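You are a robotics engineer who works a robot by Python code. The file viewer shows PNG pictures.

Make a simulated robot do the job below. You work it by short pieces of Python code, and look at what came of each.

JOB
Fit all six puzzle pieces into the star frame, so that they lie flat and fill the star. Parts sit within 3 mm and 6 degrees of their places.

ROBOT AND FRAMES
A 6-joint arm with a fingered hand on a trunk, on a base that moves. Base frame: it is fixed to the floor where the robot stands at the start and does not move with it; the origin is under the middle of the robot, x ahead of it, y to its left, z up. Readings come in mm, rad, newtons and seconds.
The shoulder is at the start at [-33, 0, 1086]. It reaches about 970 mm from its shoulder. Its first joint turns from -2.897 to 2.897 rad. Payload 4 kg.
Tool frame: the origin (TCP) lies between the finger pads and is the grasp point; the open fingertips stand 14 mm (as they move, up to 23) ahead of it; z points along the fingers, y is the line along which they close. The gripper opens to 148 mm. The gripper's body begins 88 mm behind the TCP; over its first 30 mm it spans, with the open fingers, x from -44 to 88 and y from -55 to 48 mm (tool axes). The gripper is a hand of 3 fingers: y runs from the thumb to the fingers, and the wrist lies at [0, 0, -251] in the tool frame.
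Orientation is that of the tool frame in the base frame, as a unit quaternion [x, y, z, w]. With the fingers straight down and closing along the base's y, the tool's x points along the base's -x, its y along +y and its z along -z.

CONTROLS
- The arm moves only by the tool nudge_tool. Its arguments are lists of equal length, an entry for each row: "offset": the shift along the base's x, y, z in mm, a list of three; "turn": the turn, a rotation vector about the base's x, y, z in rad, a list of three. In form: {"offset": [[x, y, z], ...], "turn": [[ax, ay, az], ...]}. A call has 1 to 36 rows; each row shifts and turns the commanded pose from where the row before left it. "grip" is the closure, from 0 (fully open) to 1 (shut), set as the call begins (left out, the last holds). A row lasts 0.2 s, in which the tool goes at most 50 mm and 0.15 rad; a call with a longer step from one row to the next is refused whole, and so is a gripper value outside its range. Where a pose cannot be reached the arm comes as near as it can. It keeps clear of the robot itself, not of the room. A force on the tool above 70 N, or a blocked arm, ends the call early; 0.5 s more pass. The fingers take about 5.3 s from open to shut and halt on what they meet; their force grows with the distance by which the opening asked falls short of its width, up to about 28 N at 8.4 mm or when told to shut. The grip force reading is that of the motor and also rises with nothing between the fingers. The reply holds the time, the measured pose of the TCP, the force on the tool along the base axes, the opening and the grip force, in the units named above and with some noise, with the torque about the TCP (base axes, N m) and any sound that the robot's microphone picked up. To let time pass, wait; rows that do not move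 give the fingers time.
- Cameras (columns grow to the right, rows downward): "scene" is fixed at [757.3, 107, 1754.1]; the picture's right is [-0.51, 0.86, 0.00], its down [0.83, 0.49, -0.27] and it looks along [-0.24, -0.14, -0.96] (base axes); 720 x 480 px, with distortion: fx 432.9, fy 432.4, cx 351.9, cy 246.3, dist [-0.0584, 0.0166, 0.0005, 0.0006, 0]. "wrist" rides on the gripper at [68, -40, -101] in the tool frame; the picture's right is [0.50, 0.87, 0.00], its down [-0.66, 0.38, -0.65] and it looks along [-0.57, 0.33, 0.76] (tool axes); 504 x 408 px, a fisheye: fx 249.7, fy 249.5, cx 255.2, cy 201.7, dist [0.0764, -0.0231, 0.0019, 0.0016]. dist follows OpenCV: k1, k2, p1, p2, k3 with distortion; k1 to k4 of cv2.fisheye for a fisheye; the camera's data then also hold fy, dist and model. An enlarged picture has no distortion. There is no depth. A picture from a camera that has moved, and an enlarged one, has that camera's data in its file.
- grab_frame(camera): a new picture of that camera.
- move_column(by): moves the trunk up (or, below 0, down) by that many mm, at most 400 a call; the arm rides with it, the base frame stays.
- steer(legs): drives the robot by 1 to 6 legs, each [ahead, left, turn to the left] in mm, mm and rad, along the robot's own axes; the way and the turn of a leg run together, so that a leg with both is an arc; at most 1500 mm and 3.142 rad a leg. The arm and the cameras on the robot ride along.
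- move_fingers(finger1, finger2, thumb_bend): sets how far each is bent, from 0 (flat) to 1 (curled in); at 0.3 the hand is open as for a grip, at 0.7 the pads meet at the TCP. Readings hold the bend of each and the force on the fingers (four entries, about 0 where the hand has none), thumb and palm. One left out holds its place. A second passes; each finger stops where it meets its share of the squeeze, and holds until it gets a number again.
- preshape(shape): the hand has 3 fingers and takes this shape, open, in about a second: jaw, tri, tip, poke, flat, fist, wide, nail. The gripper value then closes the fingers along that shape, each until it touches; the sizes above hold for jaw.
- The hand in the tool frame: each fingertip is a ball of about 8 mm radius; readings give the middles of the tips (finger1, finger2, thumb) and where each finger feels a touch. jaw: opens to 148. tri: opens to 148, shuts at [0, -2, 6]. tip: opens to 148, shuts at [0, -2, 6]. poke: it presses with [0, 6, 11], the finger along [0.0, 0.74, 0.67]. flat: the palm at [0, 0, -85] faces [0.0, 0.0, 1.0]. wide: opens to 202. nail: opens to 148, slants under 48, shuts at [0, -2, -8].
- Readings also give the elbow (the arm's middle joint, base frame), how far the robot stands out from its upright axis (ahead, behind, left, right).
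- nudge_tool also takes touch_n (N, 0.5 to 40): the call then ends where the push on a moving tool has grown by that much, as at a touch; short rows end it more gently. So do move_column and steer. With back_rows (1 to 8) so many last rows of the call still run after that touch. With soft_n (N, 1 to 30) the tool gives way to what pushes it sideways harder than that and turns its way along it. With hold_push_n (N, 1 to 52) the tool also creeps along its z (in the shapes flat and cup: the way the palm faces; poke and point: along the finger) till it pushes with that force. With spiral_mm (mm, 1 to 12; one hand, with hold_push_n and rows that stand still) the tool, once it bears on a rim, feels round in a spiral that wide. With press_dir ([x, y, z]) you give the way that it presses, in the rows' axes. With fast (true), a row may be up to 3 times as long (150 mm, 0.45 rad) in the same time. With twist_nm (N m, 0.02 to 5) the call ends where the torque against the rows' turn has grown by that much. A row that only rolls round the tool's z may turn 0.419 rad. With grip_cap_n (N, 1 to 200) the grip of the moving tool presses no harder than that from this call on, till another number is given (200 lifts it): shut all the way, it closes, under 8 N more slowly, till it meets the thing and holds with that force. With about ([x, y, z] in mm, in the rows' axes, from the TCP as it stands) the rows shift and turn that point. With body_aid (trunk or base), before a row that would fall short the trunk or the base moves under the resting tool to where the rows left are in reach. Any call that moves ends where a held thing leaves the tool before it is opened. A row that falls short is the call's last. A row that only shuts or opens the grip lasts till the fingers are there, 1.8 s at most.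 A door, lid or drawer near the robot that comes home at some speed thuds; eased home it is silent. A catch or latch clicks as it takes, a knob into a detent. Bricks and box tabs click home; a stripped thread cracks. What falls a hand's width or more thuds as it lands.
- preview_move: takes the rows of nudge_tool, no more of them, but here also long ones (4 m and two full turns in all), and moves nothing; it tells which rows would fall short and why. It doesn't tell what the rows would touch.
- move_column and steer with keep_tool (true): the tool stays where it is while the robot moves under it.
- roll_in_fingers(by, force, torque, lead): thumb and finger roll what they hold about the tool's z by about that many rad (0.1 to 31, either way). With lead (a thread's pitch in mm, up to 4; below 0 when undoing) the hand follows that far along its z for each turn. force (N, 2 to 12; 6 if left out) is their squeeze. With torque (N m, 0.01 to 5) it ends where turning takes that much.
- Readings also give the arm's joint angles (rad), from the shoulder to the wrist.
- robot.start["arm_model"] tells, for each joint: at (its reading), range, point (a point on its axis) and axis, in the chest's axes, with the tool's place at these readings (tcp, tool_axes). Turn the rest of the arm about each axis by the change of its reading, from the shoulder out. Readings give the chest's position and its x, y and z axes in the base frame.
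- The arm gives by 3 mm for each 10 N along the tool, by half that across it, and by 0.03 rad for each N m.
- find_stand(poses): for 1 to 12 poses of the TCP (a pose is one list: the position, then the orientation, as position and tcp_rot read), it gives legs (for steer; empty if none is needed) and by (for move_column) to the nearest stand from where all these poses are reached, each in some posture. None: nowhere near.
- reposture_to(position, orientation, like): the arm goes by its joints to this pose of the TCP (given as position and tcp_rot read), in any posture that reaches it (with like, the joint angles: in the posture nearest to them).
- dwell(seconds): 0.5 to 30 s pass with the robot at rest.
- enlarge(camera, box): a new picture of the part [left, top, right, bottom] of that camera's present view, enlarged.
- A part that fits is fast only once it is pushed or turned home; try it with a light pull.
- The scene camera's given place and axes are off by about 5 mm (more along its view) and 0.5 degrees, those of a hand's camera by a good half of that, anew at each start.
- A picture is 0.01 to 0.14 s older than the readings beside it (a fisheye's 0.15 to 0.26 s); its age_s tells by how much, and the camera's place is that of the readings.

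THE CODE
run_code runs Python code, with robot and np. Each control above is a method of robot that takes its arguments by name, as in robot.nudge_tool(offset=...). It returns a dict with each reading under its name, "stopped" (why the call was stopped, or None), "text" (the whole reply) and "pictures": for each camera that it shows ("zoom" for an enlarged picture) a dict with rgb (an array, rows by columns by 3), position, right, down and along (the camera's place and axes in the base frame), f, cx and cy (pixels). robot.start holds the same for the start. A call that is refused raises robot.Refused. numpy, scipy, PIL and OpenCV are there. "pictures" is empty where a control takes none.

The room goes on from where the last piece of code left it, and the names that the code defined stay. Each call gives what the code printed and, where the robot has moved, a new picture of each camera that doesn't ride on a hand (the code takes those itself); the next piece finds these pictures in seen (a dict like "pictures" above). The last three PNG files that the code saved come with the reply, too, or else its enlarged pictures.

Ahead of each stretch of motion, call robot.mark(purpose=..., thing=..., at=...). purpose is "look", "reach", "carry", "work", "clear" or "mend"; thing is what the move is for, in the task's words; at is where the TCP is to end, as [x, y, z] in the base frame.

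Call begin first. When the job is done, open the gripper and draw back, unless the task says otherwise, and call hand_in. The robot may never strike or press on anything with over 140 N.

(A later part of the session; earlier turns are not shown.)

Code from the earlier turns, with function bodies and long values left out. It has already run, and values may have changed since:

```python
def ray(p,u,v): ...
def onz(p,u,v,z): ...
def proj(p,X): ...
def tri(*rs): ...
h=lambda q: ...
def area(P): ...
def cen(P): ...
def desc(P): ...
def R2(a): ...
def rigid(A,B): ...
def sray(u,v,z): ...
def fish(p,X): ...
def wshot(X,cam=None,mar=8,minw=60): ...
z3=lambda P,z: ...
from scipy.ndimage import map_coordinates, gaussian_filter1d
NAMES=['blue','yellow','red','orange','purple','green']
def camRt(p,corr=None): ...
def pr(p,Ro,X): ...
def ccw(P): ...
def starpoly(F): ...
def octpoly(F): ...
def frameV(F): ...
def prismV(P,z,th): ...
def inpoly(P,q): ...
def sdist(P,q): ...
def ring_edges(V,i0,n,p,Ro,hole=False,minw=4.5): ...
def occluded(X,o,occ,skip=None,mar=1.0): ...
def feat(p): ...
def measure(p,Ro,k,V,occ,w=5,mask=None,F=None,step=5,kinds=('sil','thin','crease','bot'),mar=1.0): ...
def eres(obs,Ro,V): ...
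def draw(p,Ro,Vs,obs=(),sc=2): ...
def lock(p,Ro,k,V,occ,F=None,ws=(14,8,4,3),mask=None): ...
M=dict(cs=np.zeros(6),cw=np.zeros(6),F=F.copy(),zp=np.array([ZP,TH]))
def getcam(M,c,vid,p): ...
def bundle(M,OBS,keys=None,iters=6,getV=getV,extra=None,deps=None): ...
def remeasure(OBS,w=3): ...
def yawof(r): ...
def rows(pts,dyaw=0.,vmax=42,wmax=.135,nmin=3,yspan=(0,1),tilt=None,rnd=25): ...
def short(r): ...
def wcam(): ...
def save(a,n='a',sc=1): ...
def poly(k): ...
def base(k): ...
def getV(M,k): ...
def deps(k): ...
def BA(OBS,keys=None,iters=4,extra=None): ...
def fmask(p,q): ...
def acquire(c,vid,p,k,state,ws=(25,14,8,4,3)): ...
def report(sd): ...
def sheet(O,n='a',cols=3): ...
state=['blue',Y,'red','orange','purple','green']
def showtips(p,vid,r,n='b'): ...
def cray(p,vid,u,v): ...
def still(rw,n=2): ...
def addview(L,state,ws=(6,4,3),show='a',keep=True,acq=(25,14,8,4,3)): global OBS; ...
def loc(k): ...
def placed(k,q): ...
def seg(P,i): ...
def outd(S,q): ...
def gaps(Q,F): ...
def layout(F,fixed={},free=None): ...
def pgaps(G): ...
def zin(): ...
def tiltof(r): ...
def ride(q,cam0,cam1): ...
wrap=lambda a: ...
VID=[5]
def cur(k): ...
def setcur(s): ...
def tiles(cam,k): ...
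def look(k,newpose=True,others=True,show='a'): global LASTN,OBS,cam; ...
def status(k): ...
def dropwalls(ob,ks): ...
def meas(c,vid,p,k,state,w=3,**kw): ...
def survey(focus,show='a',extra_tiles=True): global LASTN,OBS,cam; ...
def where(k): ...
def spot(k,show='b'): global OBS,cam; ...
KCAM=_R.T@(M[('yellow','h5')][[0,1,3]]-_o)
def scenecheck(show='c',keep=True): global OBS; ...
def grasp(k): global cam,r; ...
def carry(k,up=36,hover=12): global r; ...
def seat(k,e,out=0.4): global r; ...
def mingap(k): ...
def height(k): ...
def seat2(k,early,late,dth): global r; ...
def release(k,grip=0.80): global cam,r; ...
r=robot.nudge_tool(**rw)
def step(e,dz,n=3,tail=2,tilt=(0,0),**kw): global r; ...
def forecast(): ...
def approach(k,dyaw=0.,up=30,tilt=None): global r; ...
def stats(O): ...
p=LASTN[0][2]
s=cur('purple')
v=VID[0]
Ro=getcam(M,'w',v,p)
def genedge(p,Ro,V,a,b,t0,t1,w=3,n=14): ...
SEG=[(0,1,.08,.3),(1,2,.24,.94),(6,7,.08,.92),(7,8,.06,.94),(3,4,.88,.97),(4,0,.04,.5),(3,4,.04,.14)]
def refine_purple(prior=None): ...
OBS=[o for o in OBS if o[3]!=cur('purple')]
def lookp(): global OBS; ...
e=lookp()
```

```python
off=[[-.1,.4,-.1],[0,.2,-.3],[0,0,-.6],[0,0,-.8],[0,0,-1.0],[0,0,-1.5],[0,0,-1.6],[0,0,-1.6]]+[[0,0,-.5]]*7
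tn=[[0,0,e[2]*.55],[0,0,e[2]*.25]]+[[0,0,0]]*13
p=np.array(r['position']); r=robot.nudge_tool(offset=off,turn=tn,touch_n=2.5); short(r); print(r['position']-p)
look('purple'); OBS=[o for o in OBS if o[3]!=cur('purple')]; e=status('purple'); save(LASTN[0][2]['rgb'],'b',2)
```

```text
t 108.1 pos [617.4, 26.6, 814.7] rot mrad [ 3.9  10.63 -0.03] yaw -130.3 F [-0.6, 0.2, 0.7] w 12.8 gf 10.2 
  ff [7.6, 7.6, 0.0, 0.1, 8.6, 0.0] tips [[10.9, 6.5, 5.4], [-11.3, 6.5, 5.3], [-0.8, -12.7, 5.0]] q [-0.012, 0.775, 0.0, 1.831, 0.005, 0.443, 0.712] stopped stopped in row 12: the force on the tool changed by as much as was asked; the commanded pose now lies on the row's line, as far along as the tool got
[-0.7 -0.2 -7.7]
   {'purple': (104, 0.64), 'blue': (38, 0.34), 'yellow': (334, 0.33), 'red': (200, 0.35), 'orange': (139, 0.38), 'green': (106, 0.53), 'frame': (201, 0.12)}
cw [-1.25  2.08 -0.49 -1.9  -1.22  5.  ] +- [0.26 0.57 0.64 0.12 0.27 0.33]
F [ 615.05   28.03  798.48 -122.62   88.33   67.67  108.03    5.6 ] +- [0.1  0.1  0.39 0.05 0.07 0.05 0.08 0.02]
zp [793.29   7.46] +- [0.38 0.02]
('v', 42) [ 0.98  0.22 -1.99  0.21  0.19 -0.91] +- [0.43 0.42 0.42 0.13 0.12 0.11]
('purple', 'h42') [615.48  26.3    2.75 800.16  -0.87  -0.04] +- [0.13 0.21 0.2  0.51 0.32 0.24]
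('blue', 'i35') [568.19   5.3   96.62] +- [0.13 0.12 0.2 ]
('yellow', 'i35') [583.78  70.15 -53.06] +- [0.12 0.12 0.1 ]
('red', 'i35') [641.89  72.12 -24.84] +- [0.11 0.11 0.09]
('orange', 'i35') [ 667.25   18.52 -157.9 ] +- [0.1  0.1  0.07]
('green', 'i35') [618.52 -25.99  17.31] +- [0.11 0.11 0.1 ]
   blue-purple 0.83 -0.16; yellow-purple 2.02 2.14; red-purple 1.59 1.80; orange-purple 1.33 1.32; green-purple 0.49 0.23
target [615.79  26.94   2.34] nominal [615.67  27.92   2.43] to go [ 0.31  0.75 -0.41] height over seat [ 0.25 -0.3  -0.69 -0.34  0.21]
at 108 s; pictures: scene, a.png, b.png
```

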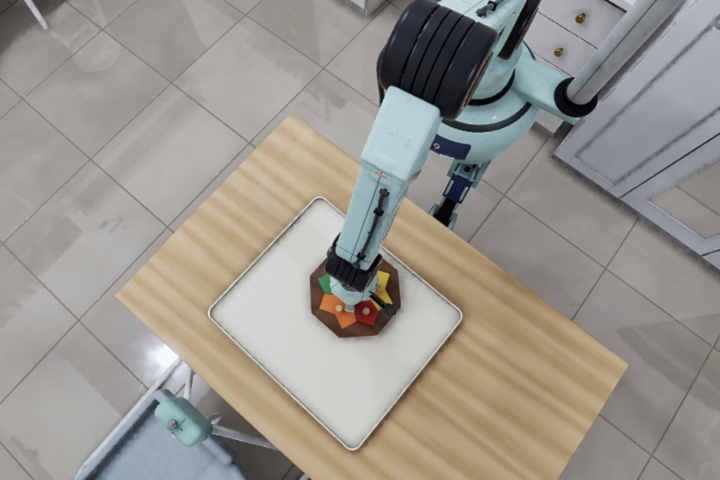

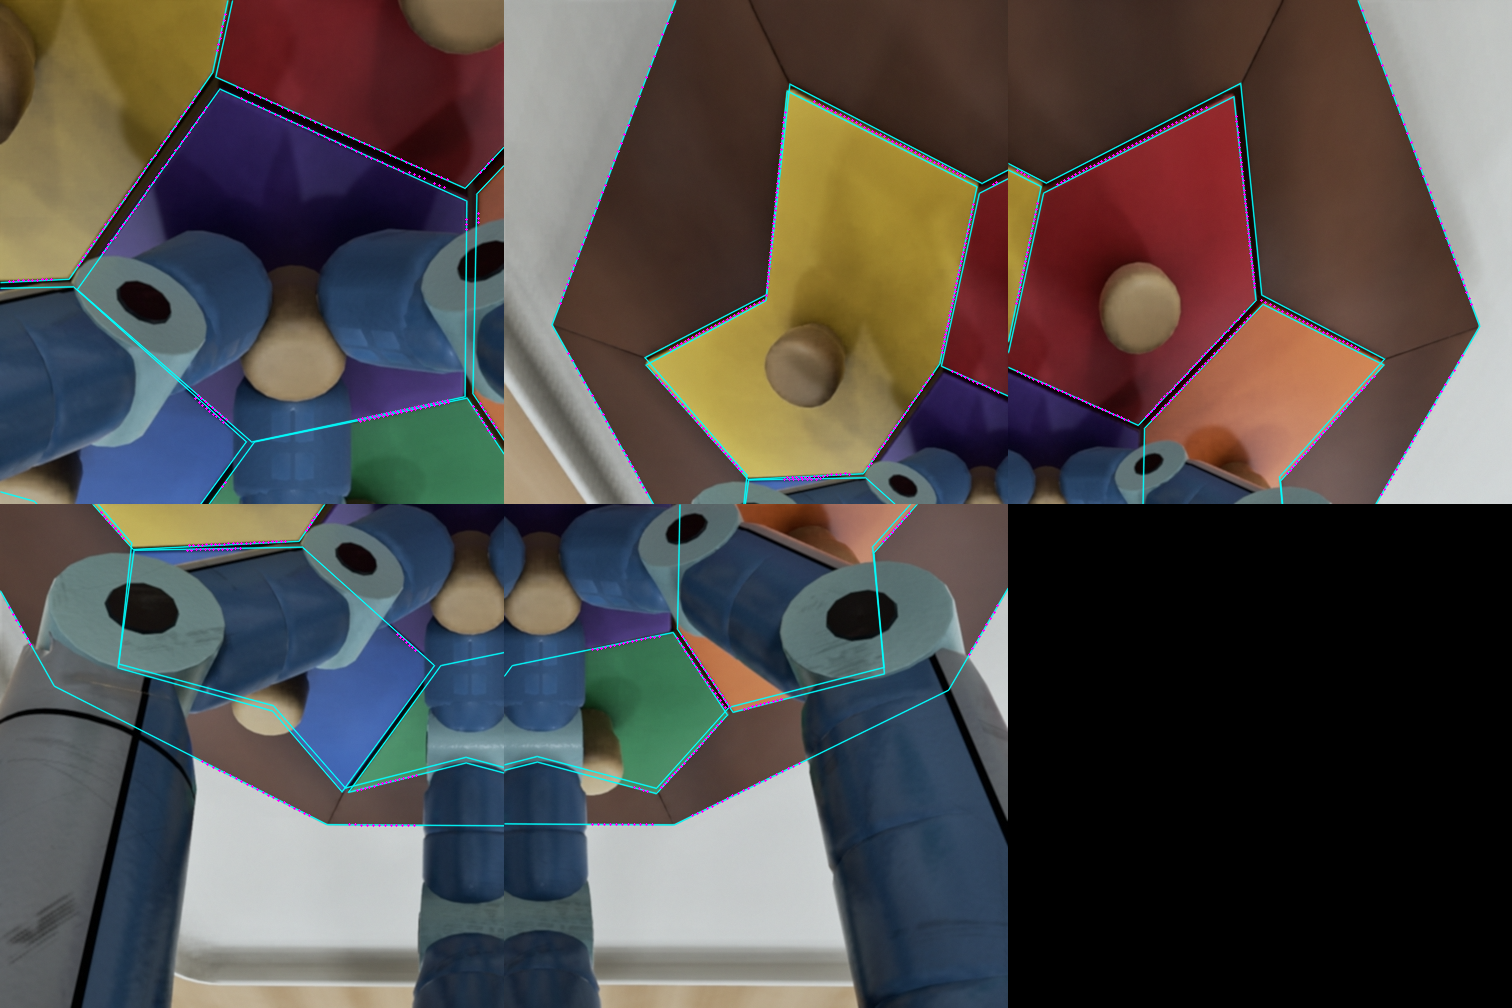

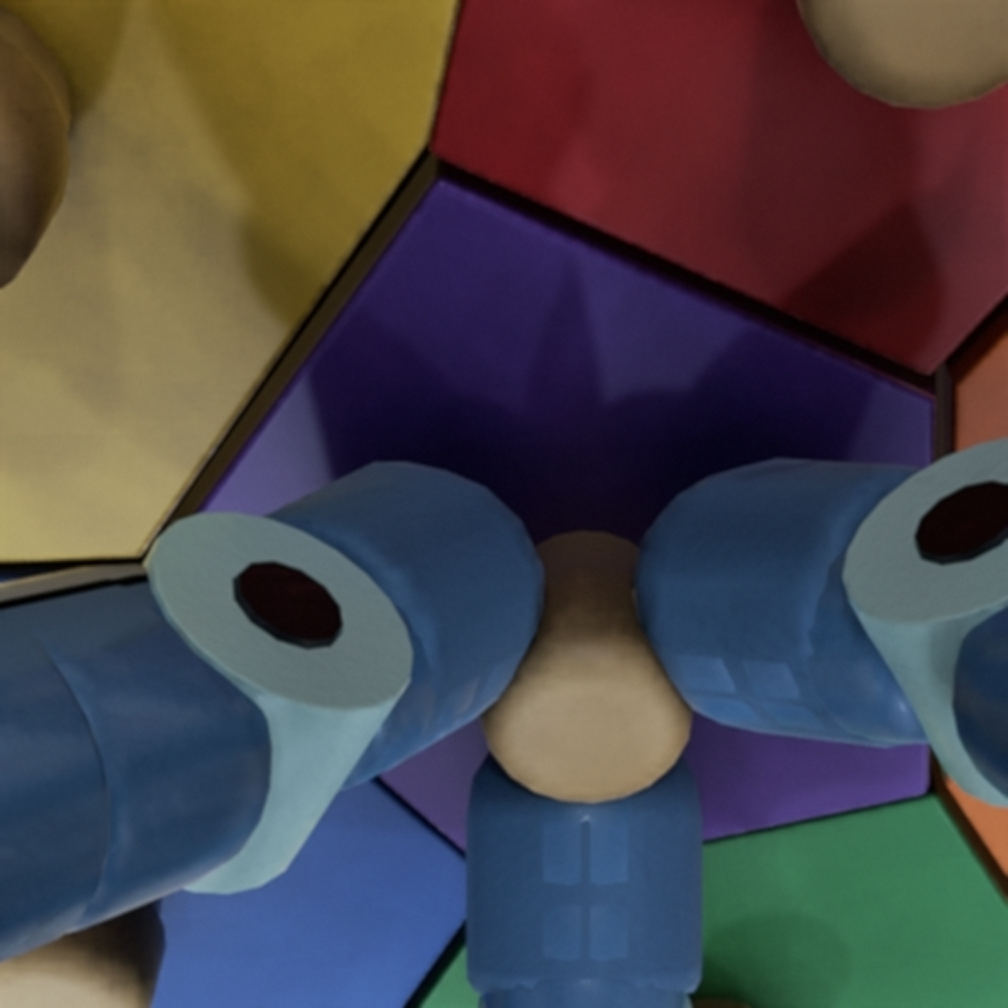

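```python
step(np.array([.2,1.2,0]),0,n=2,tail=1)
release('purple',grip=0.83)
NOM=layout(M['F'])
for k in NAMES: print(k,(M[cur(k)]-NOM[k])*[1,1,57.296])
```

```text
t 108.8 pos [617.9, 26.5, 813.9] rot mrad [ 2.92  7.97 -0.02] yaw -130.3 F [0.1, -0.1, -0.5] w 13.1 gf 10.1 
  ff [7.5, 7.7, 0.1, 0.1, 8.3, 0.1] tips [[10.9, 6.5, 5.4], [-11.3, 6.5, 5.3], [-0.8, -12.7, 5.0]] q [-0.016, 0.773, 0.0, 1.834, 0.003, 0.442, 0.714] stopped None
  asked [0.2 1.2 0. ] moved [ 0.5 -0.1 -0.8]
t 110.2 pos [617.9, 26.6, 813.9] rot mrad [ 2.92  7.97 -0.02] yaw -130.3 F [-0.8, -0.1, -0.3] w 27.8 gf 0.0 
  ff [0.0, 0.1, 0.0, 0.1, 0.1, 0.0] tips [[18.6, 10.4, 5.1], [-18.1, 9.6, 5.5], [0.2, -21.4, 4.7]] q [-0.016, 0.773, 0.0, 1.833, 0.003, 0.442, 0.714] stopped None
   {'blue': (46, 0.28), 'yellow': (256, 0.81), 'red': (199, 0.38), 'orange': (161, 0.3), 'purple': (174, 0.31), 'green': (114, 0.26), 'frame': (195, 0.1)}
F [ 615.05   27.96  798.48 -122.62   88.32   67.66  108.01    5.6 ] +- [0.1  0.1  0.39 0.05 0.07 0.05 0.08 0.02]
('v', 43) [ 1.95  0.03  0.23 -1.01 -0.99 -0.79] +- [0.54 0.6  0.62 0.15 0.14 0.1 ]
('blue', 'i42') [567.89   4.82  96.9 ] +- [0.13 0.17 0.37]
('yellow', 'i42') [583.8   70.01 -53.01] +- [0.13 0.13 0.12]
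('red', 'i42') [641.89  71.93 -24.83] +- [0.12 0.12 0.13]
('orange', 'i42') [ 667.3    18.5  -157.86] +- [0.1  0.12 0.11]
('purple', 'i42') [615.    26.92   2.55] +- [0.11 0.11 0.17]
('green', 'i42') [618.61 -25.99  17.38] +- [0.12 0.12 0.14]
   blue-wall0 -0.42 -0.11; blue-wall1 -0.37 0.08; blue-wall2 0.49 0.98; yellow-wall3 0.73 0.23; yellow-wall4 1.43 0.92; yellow-wall5 0.58 0.23; yellow-wall6 1.03 0.79; red-wall7 1.27 1.29; red-wall8 1.86 1.85; orange-wall9 1.27 0.96; orange-wall10 0.46 0.22; orange-wall11 0.37 0.55; orange-wall12 -0.05 0.04; green-wall13 0.29 0.21; green-wall14 0.12 0.08; green-wall15 -0.02 0.06; blue-yellow 1.72 0.67; yellow-red 0.52 0.75; red-orange 1.84 1.79; orange-green 1.23 1.51; green-blue 1.35 1.53; blue-purple 0.98 0.43; yellow-purple 0.89 1.11; red-purple 0.92 1.36; orange-purple 1.77 1.98; green-purple 1.03 1.02
blue [-0.64 -0.79 -0.58]
yellow [-0.26 -0.17  0.68]
red [-0.91 -0.53  0.19]
orange [ 0.43 -0.67  0.26]
purple [-0.7  -0.91  0.05]
green [ 0.1  -0.94 -0.21]
at 110 s; pictures: scene, a.png
```

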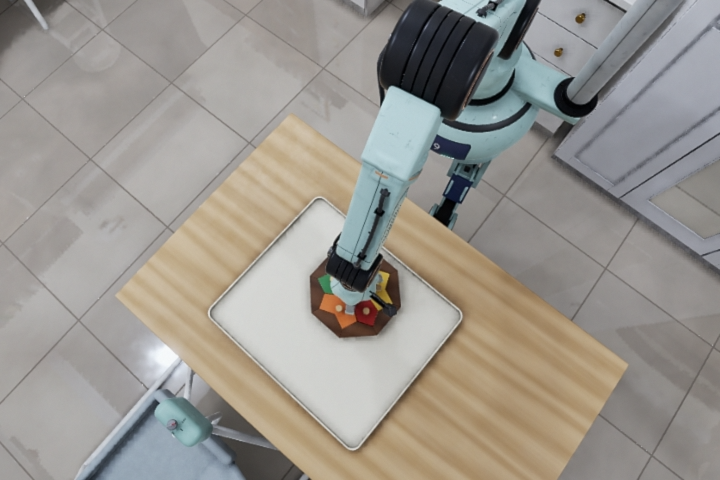

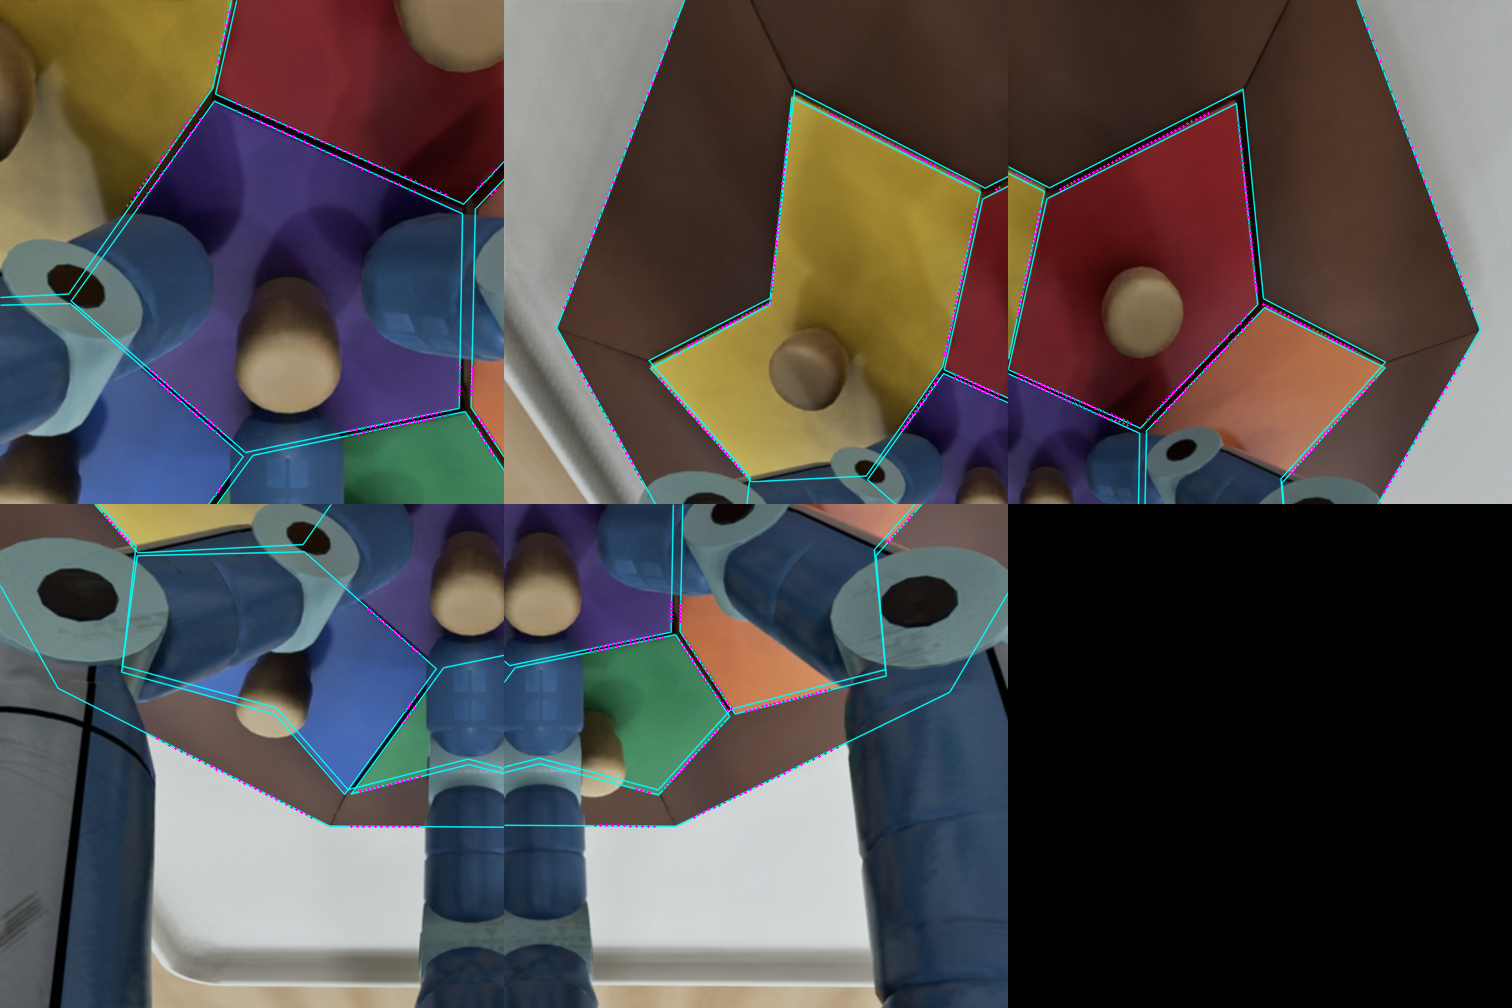

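```python
goal=np.array([560,210,960.])
robot.mark(purpose='clear',thing='star frame with the six puzzle pieces',at=goal.tolist())
r=robot.nudge_tool(offset=[[0,0,6],[0,0,16],[0,0,24]],turn=[[0,0,0]]*3); short(r)
rw=still(rows([goal-r['position']],nmin=12),3)
print(robot.preview_move(**rw)['text'].split('\n')[0])
r=robot.nudge_tool(**rw,grip=0.0); short(r)
ps=scenecheck(show=None); save(ps['rgb'],'a',2)
cam=wcam(); VID[0]+=1; v=VID[0]; M[('v',v)]=np.zeros(6)
pw=wshot(frameV(M['F']),cam,mar=4); save(pw['rgb'],'b',2)
ks=[]
for k in NAMES:
    s=(k,'final'); M[s]=np.r_[M[cur(k)],zin(),0,0]; ks.append(s)
ob=acquire('w',v,pw,'frame',state,(8,5,3)); BA([('w',v,pw,'frame',ob)],keys=[('v',v)])
for w_ in (3,2,2):
    N=[(c,vv,p,s,meas(c,vv,p,s,ks,w_,kinds=('sil','crease'))) for c,vv,p in [('s',None,ps),('w',v,pw)] for s in ks+['frame']]
    sd=BA(N,keys=ks+[('v',v)],extra=[(lambda M,s=s:np.r_[(M[s][3]-zin())/5,M[s][4:]/.1],[s],False) for s in ks])
stats(N)
for s in ks: print(s[0],'dx dy dyaw',(M[s][:3]-NOM[s[0]])*[1,1,57.296],'dz',round(M[s][3]-zin(),2),'tilt',np.degrees(M[s][4:]))
```

```text
t 111.3 pos [617.7, 27.0, 862.2] rot mrad [ 3.77  6.15 -0.01] yaw -130.3 F [0.9, 0.4, 0.5] w 27.8 gf 0.1 
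  ff [0.1, 0.0, 0.0, 0.0, 0.0, 0.0] tips [[18.6, 10.4, 5.1], [-18.5, 10.2, 6.7], [0.2, -21.4, 4.7]] q [-0.014, 0.67, 0.0, 1.854, 0.003, 0.524, 0.714] stopped None
every row is in reach
t 114.3 pos [560.3, 210.5, 958.3] rot mrad [ 2.92  7.97 -0.02] yaw -130.3 F [-0.4, 0.2, 0.1] w 147.6 gf 0.1 
  ff [0.0, 0.0, 0.1, 0.0, 0.0, 0.0] tips [[71.3, 41.3, 6.3], [-70.7, 41.3, 5.4], [0.5, -81.9, 5.9]] q [-0.421, 0.452, 0.0, 1.911, -0.056, 0.693, 1.166] stopped None
   {'frame': (165, 0.16), 'blue': (55, 0.52), 'yellow': (70, 0.63), 'red': (73, 0.58), 'orange': (86, 0.27), 'purple': (45, 0.94), 'green': (64, 0.11)}
   {'blue': (115, 0.12), 'yellow': (156, 0.41), 'red': (113, 0.4), 'orange': (143, 0.3), 'purple': (90, 0.6), 'green': (105, 0.08), 'frame': (382, 0.22)}
blue dx dy dyaw [-0.53 -0.35  0.  ] dz 0.39 tilt [ 0.3  -0.61]
yellow dx dy dyaw [-0.14  0.24  0.53] dz 0.36 tilt [-1.13 -0.49]
red dx dy dyaw [-0.72 -0.23  0.02] dz 0.31 tilt [-0.73  1.84]
orange dx dy dyaw [ 0.36 -0.43  0.01] dz 0.24 tilt [-0.18  0.  ]
purple dx dy dyaw [-0.65 -0.63 -0.01] dz 0.63 tilt [0.08 0.21]
green dx dy dyaw [ 0.16 -0.87 -0.13] dz 0.18 tilt [0.26 0.02]
at 114 s; pictures: scene, a.png, b.png
```

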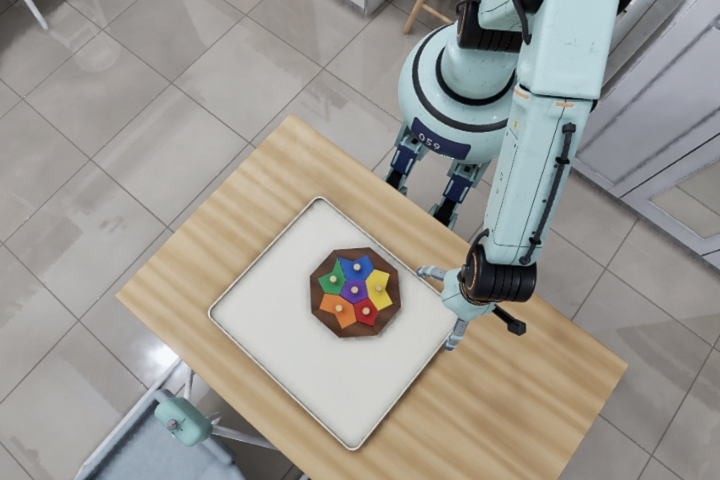

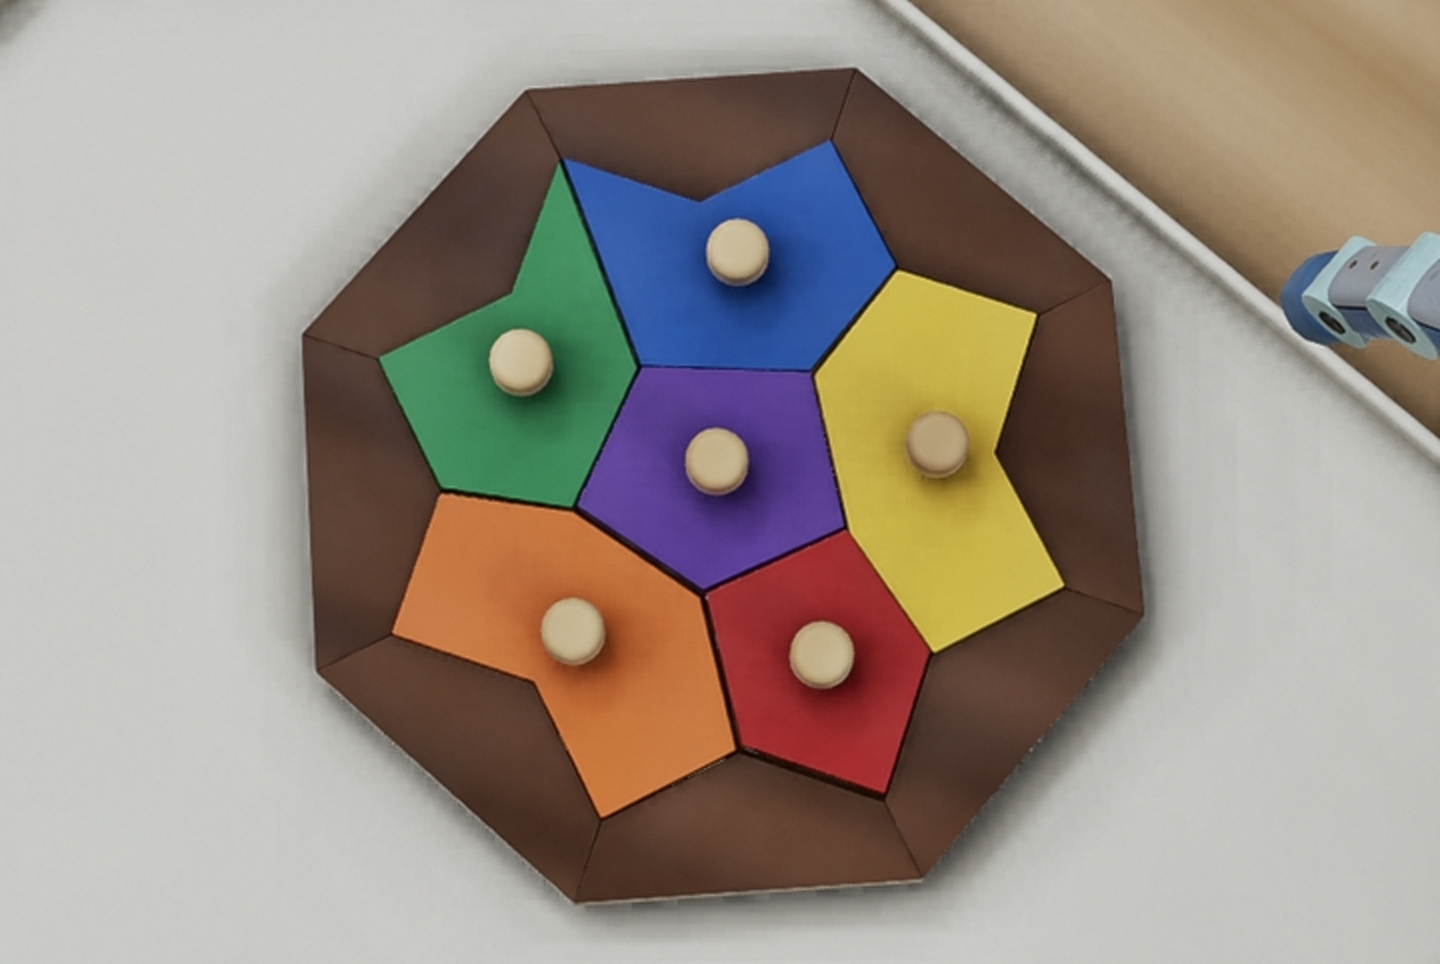

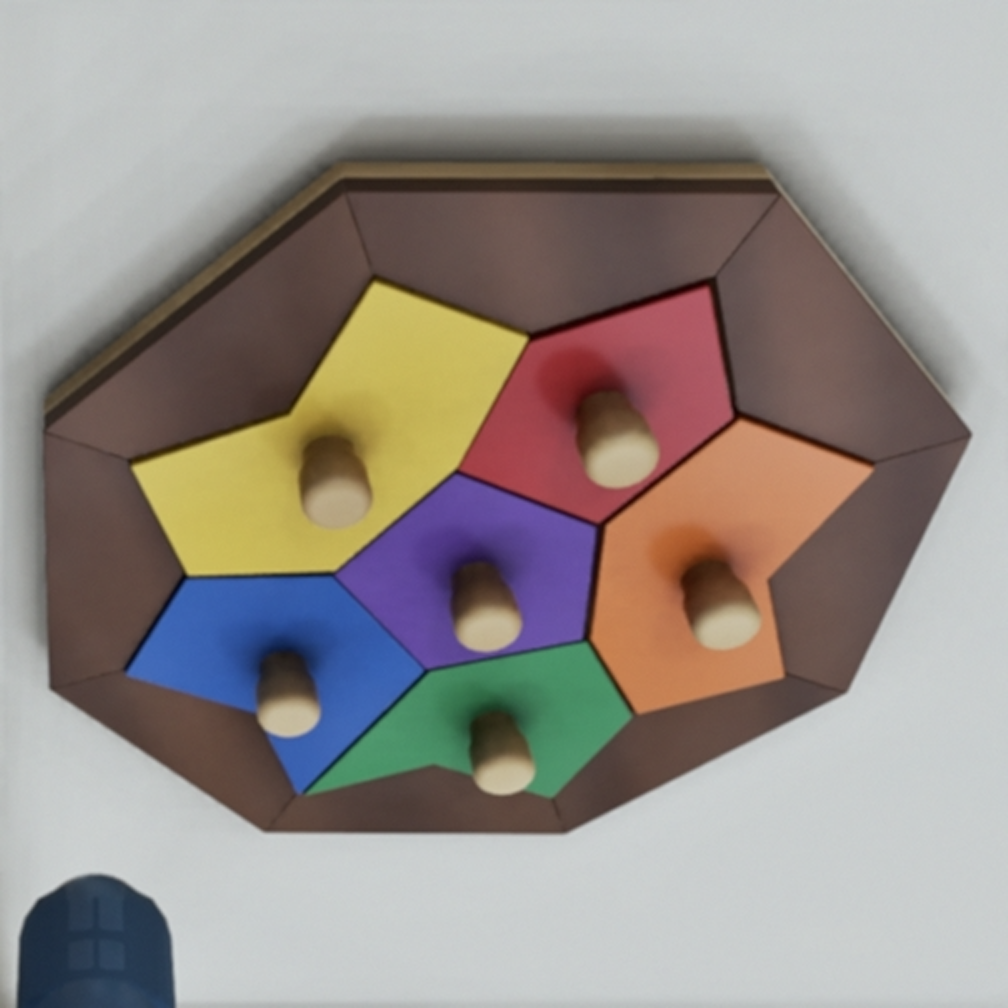

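Request:
hand_in()

```text
Handed in.
```

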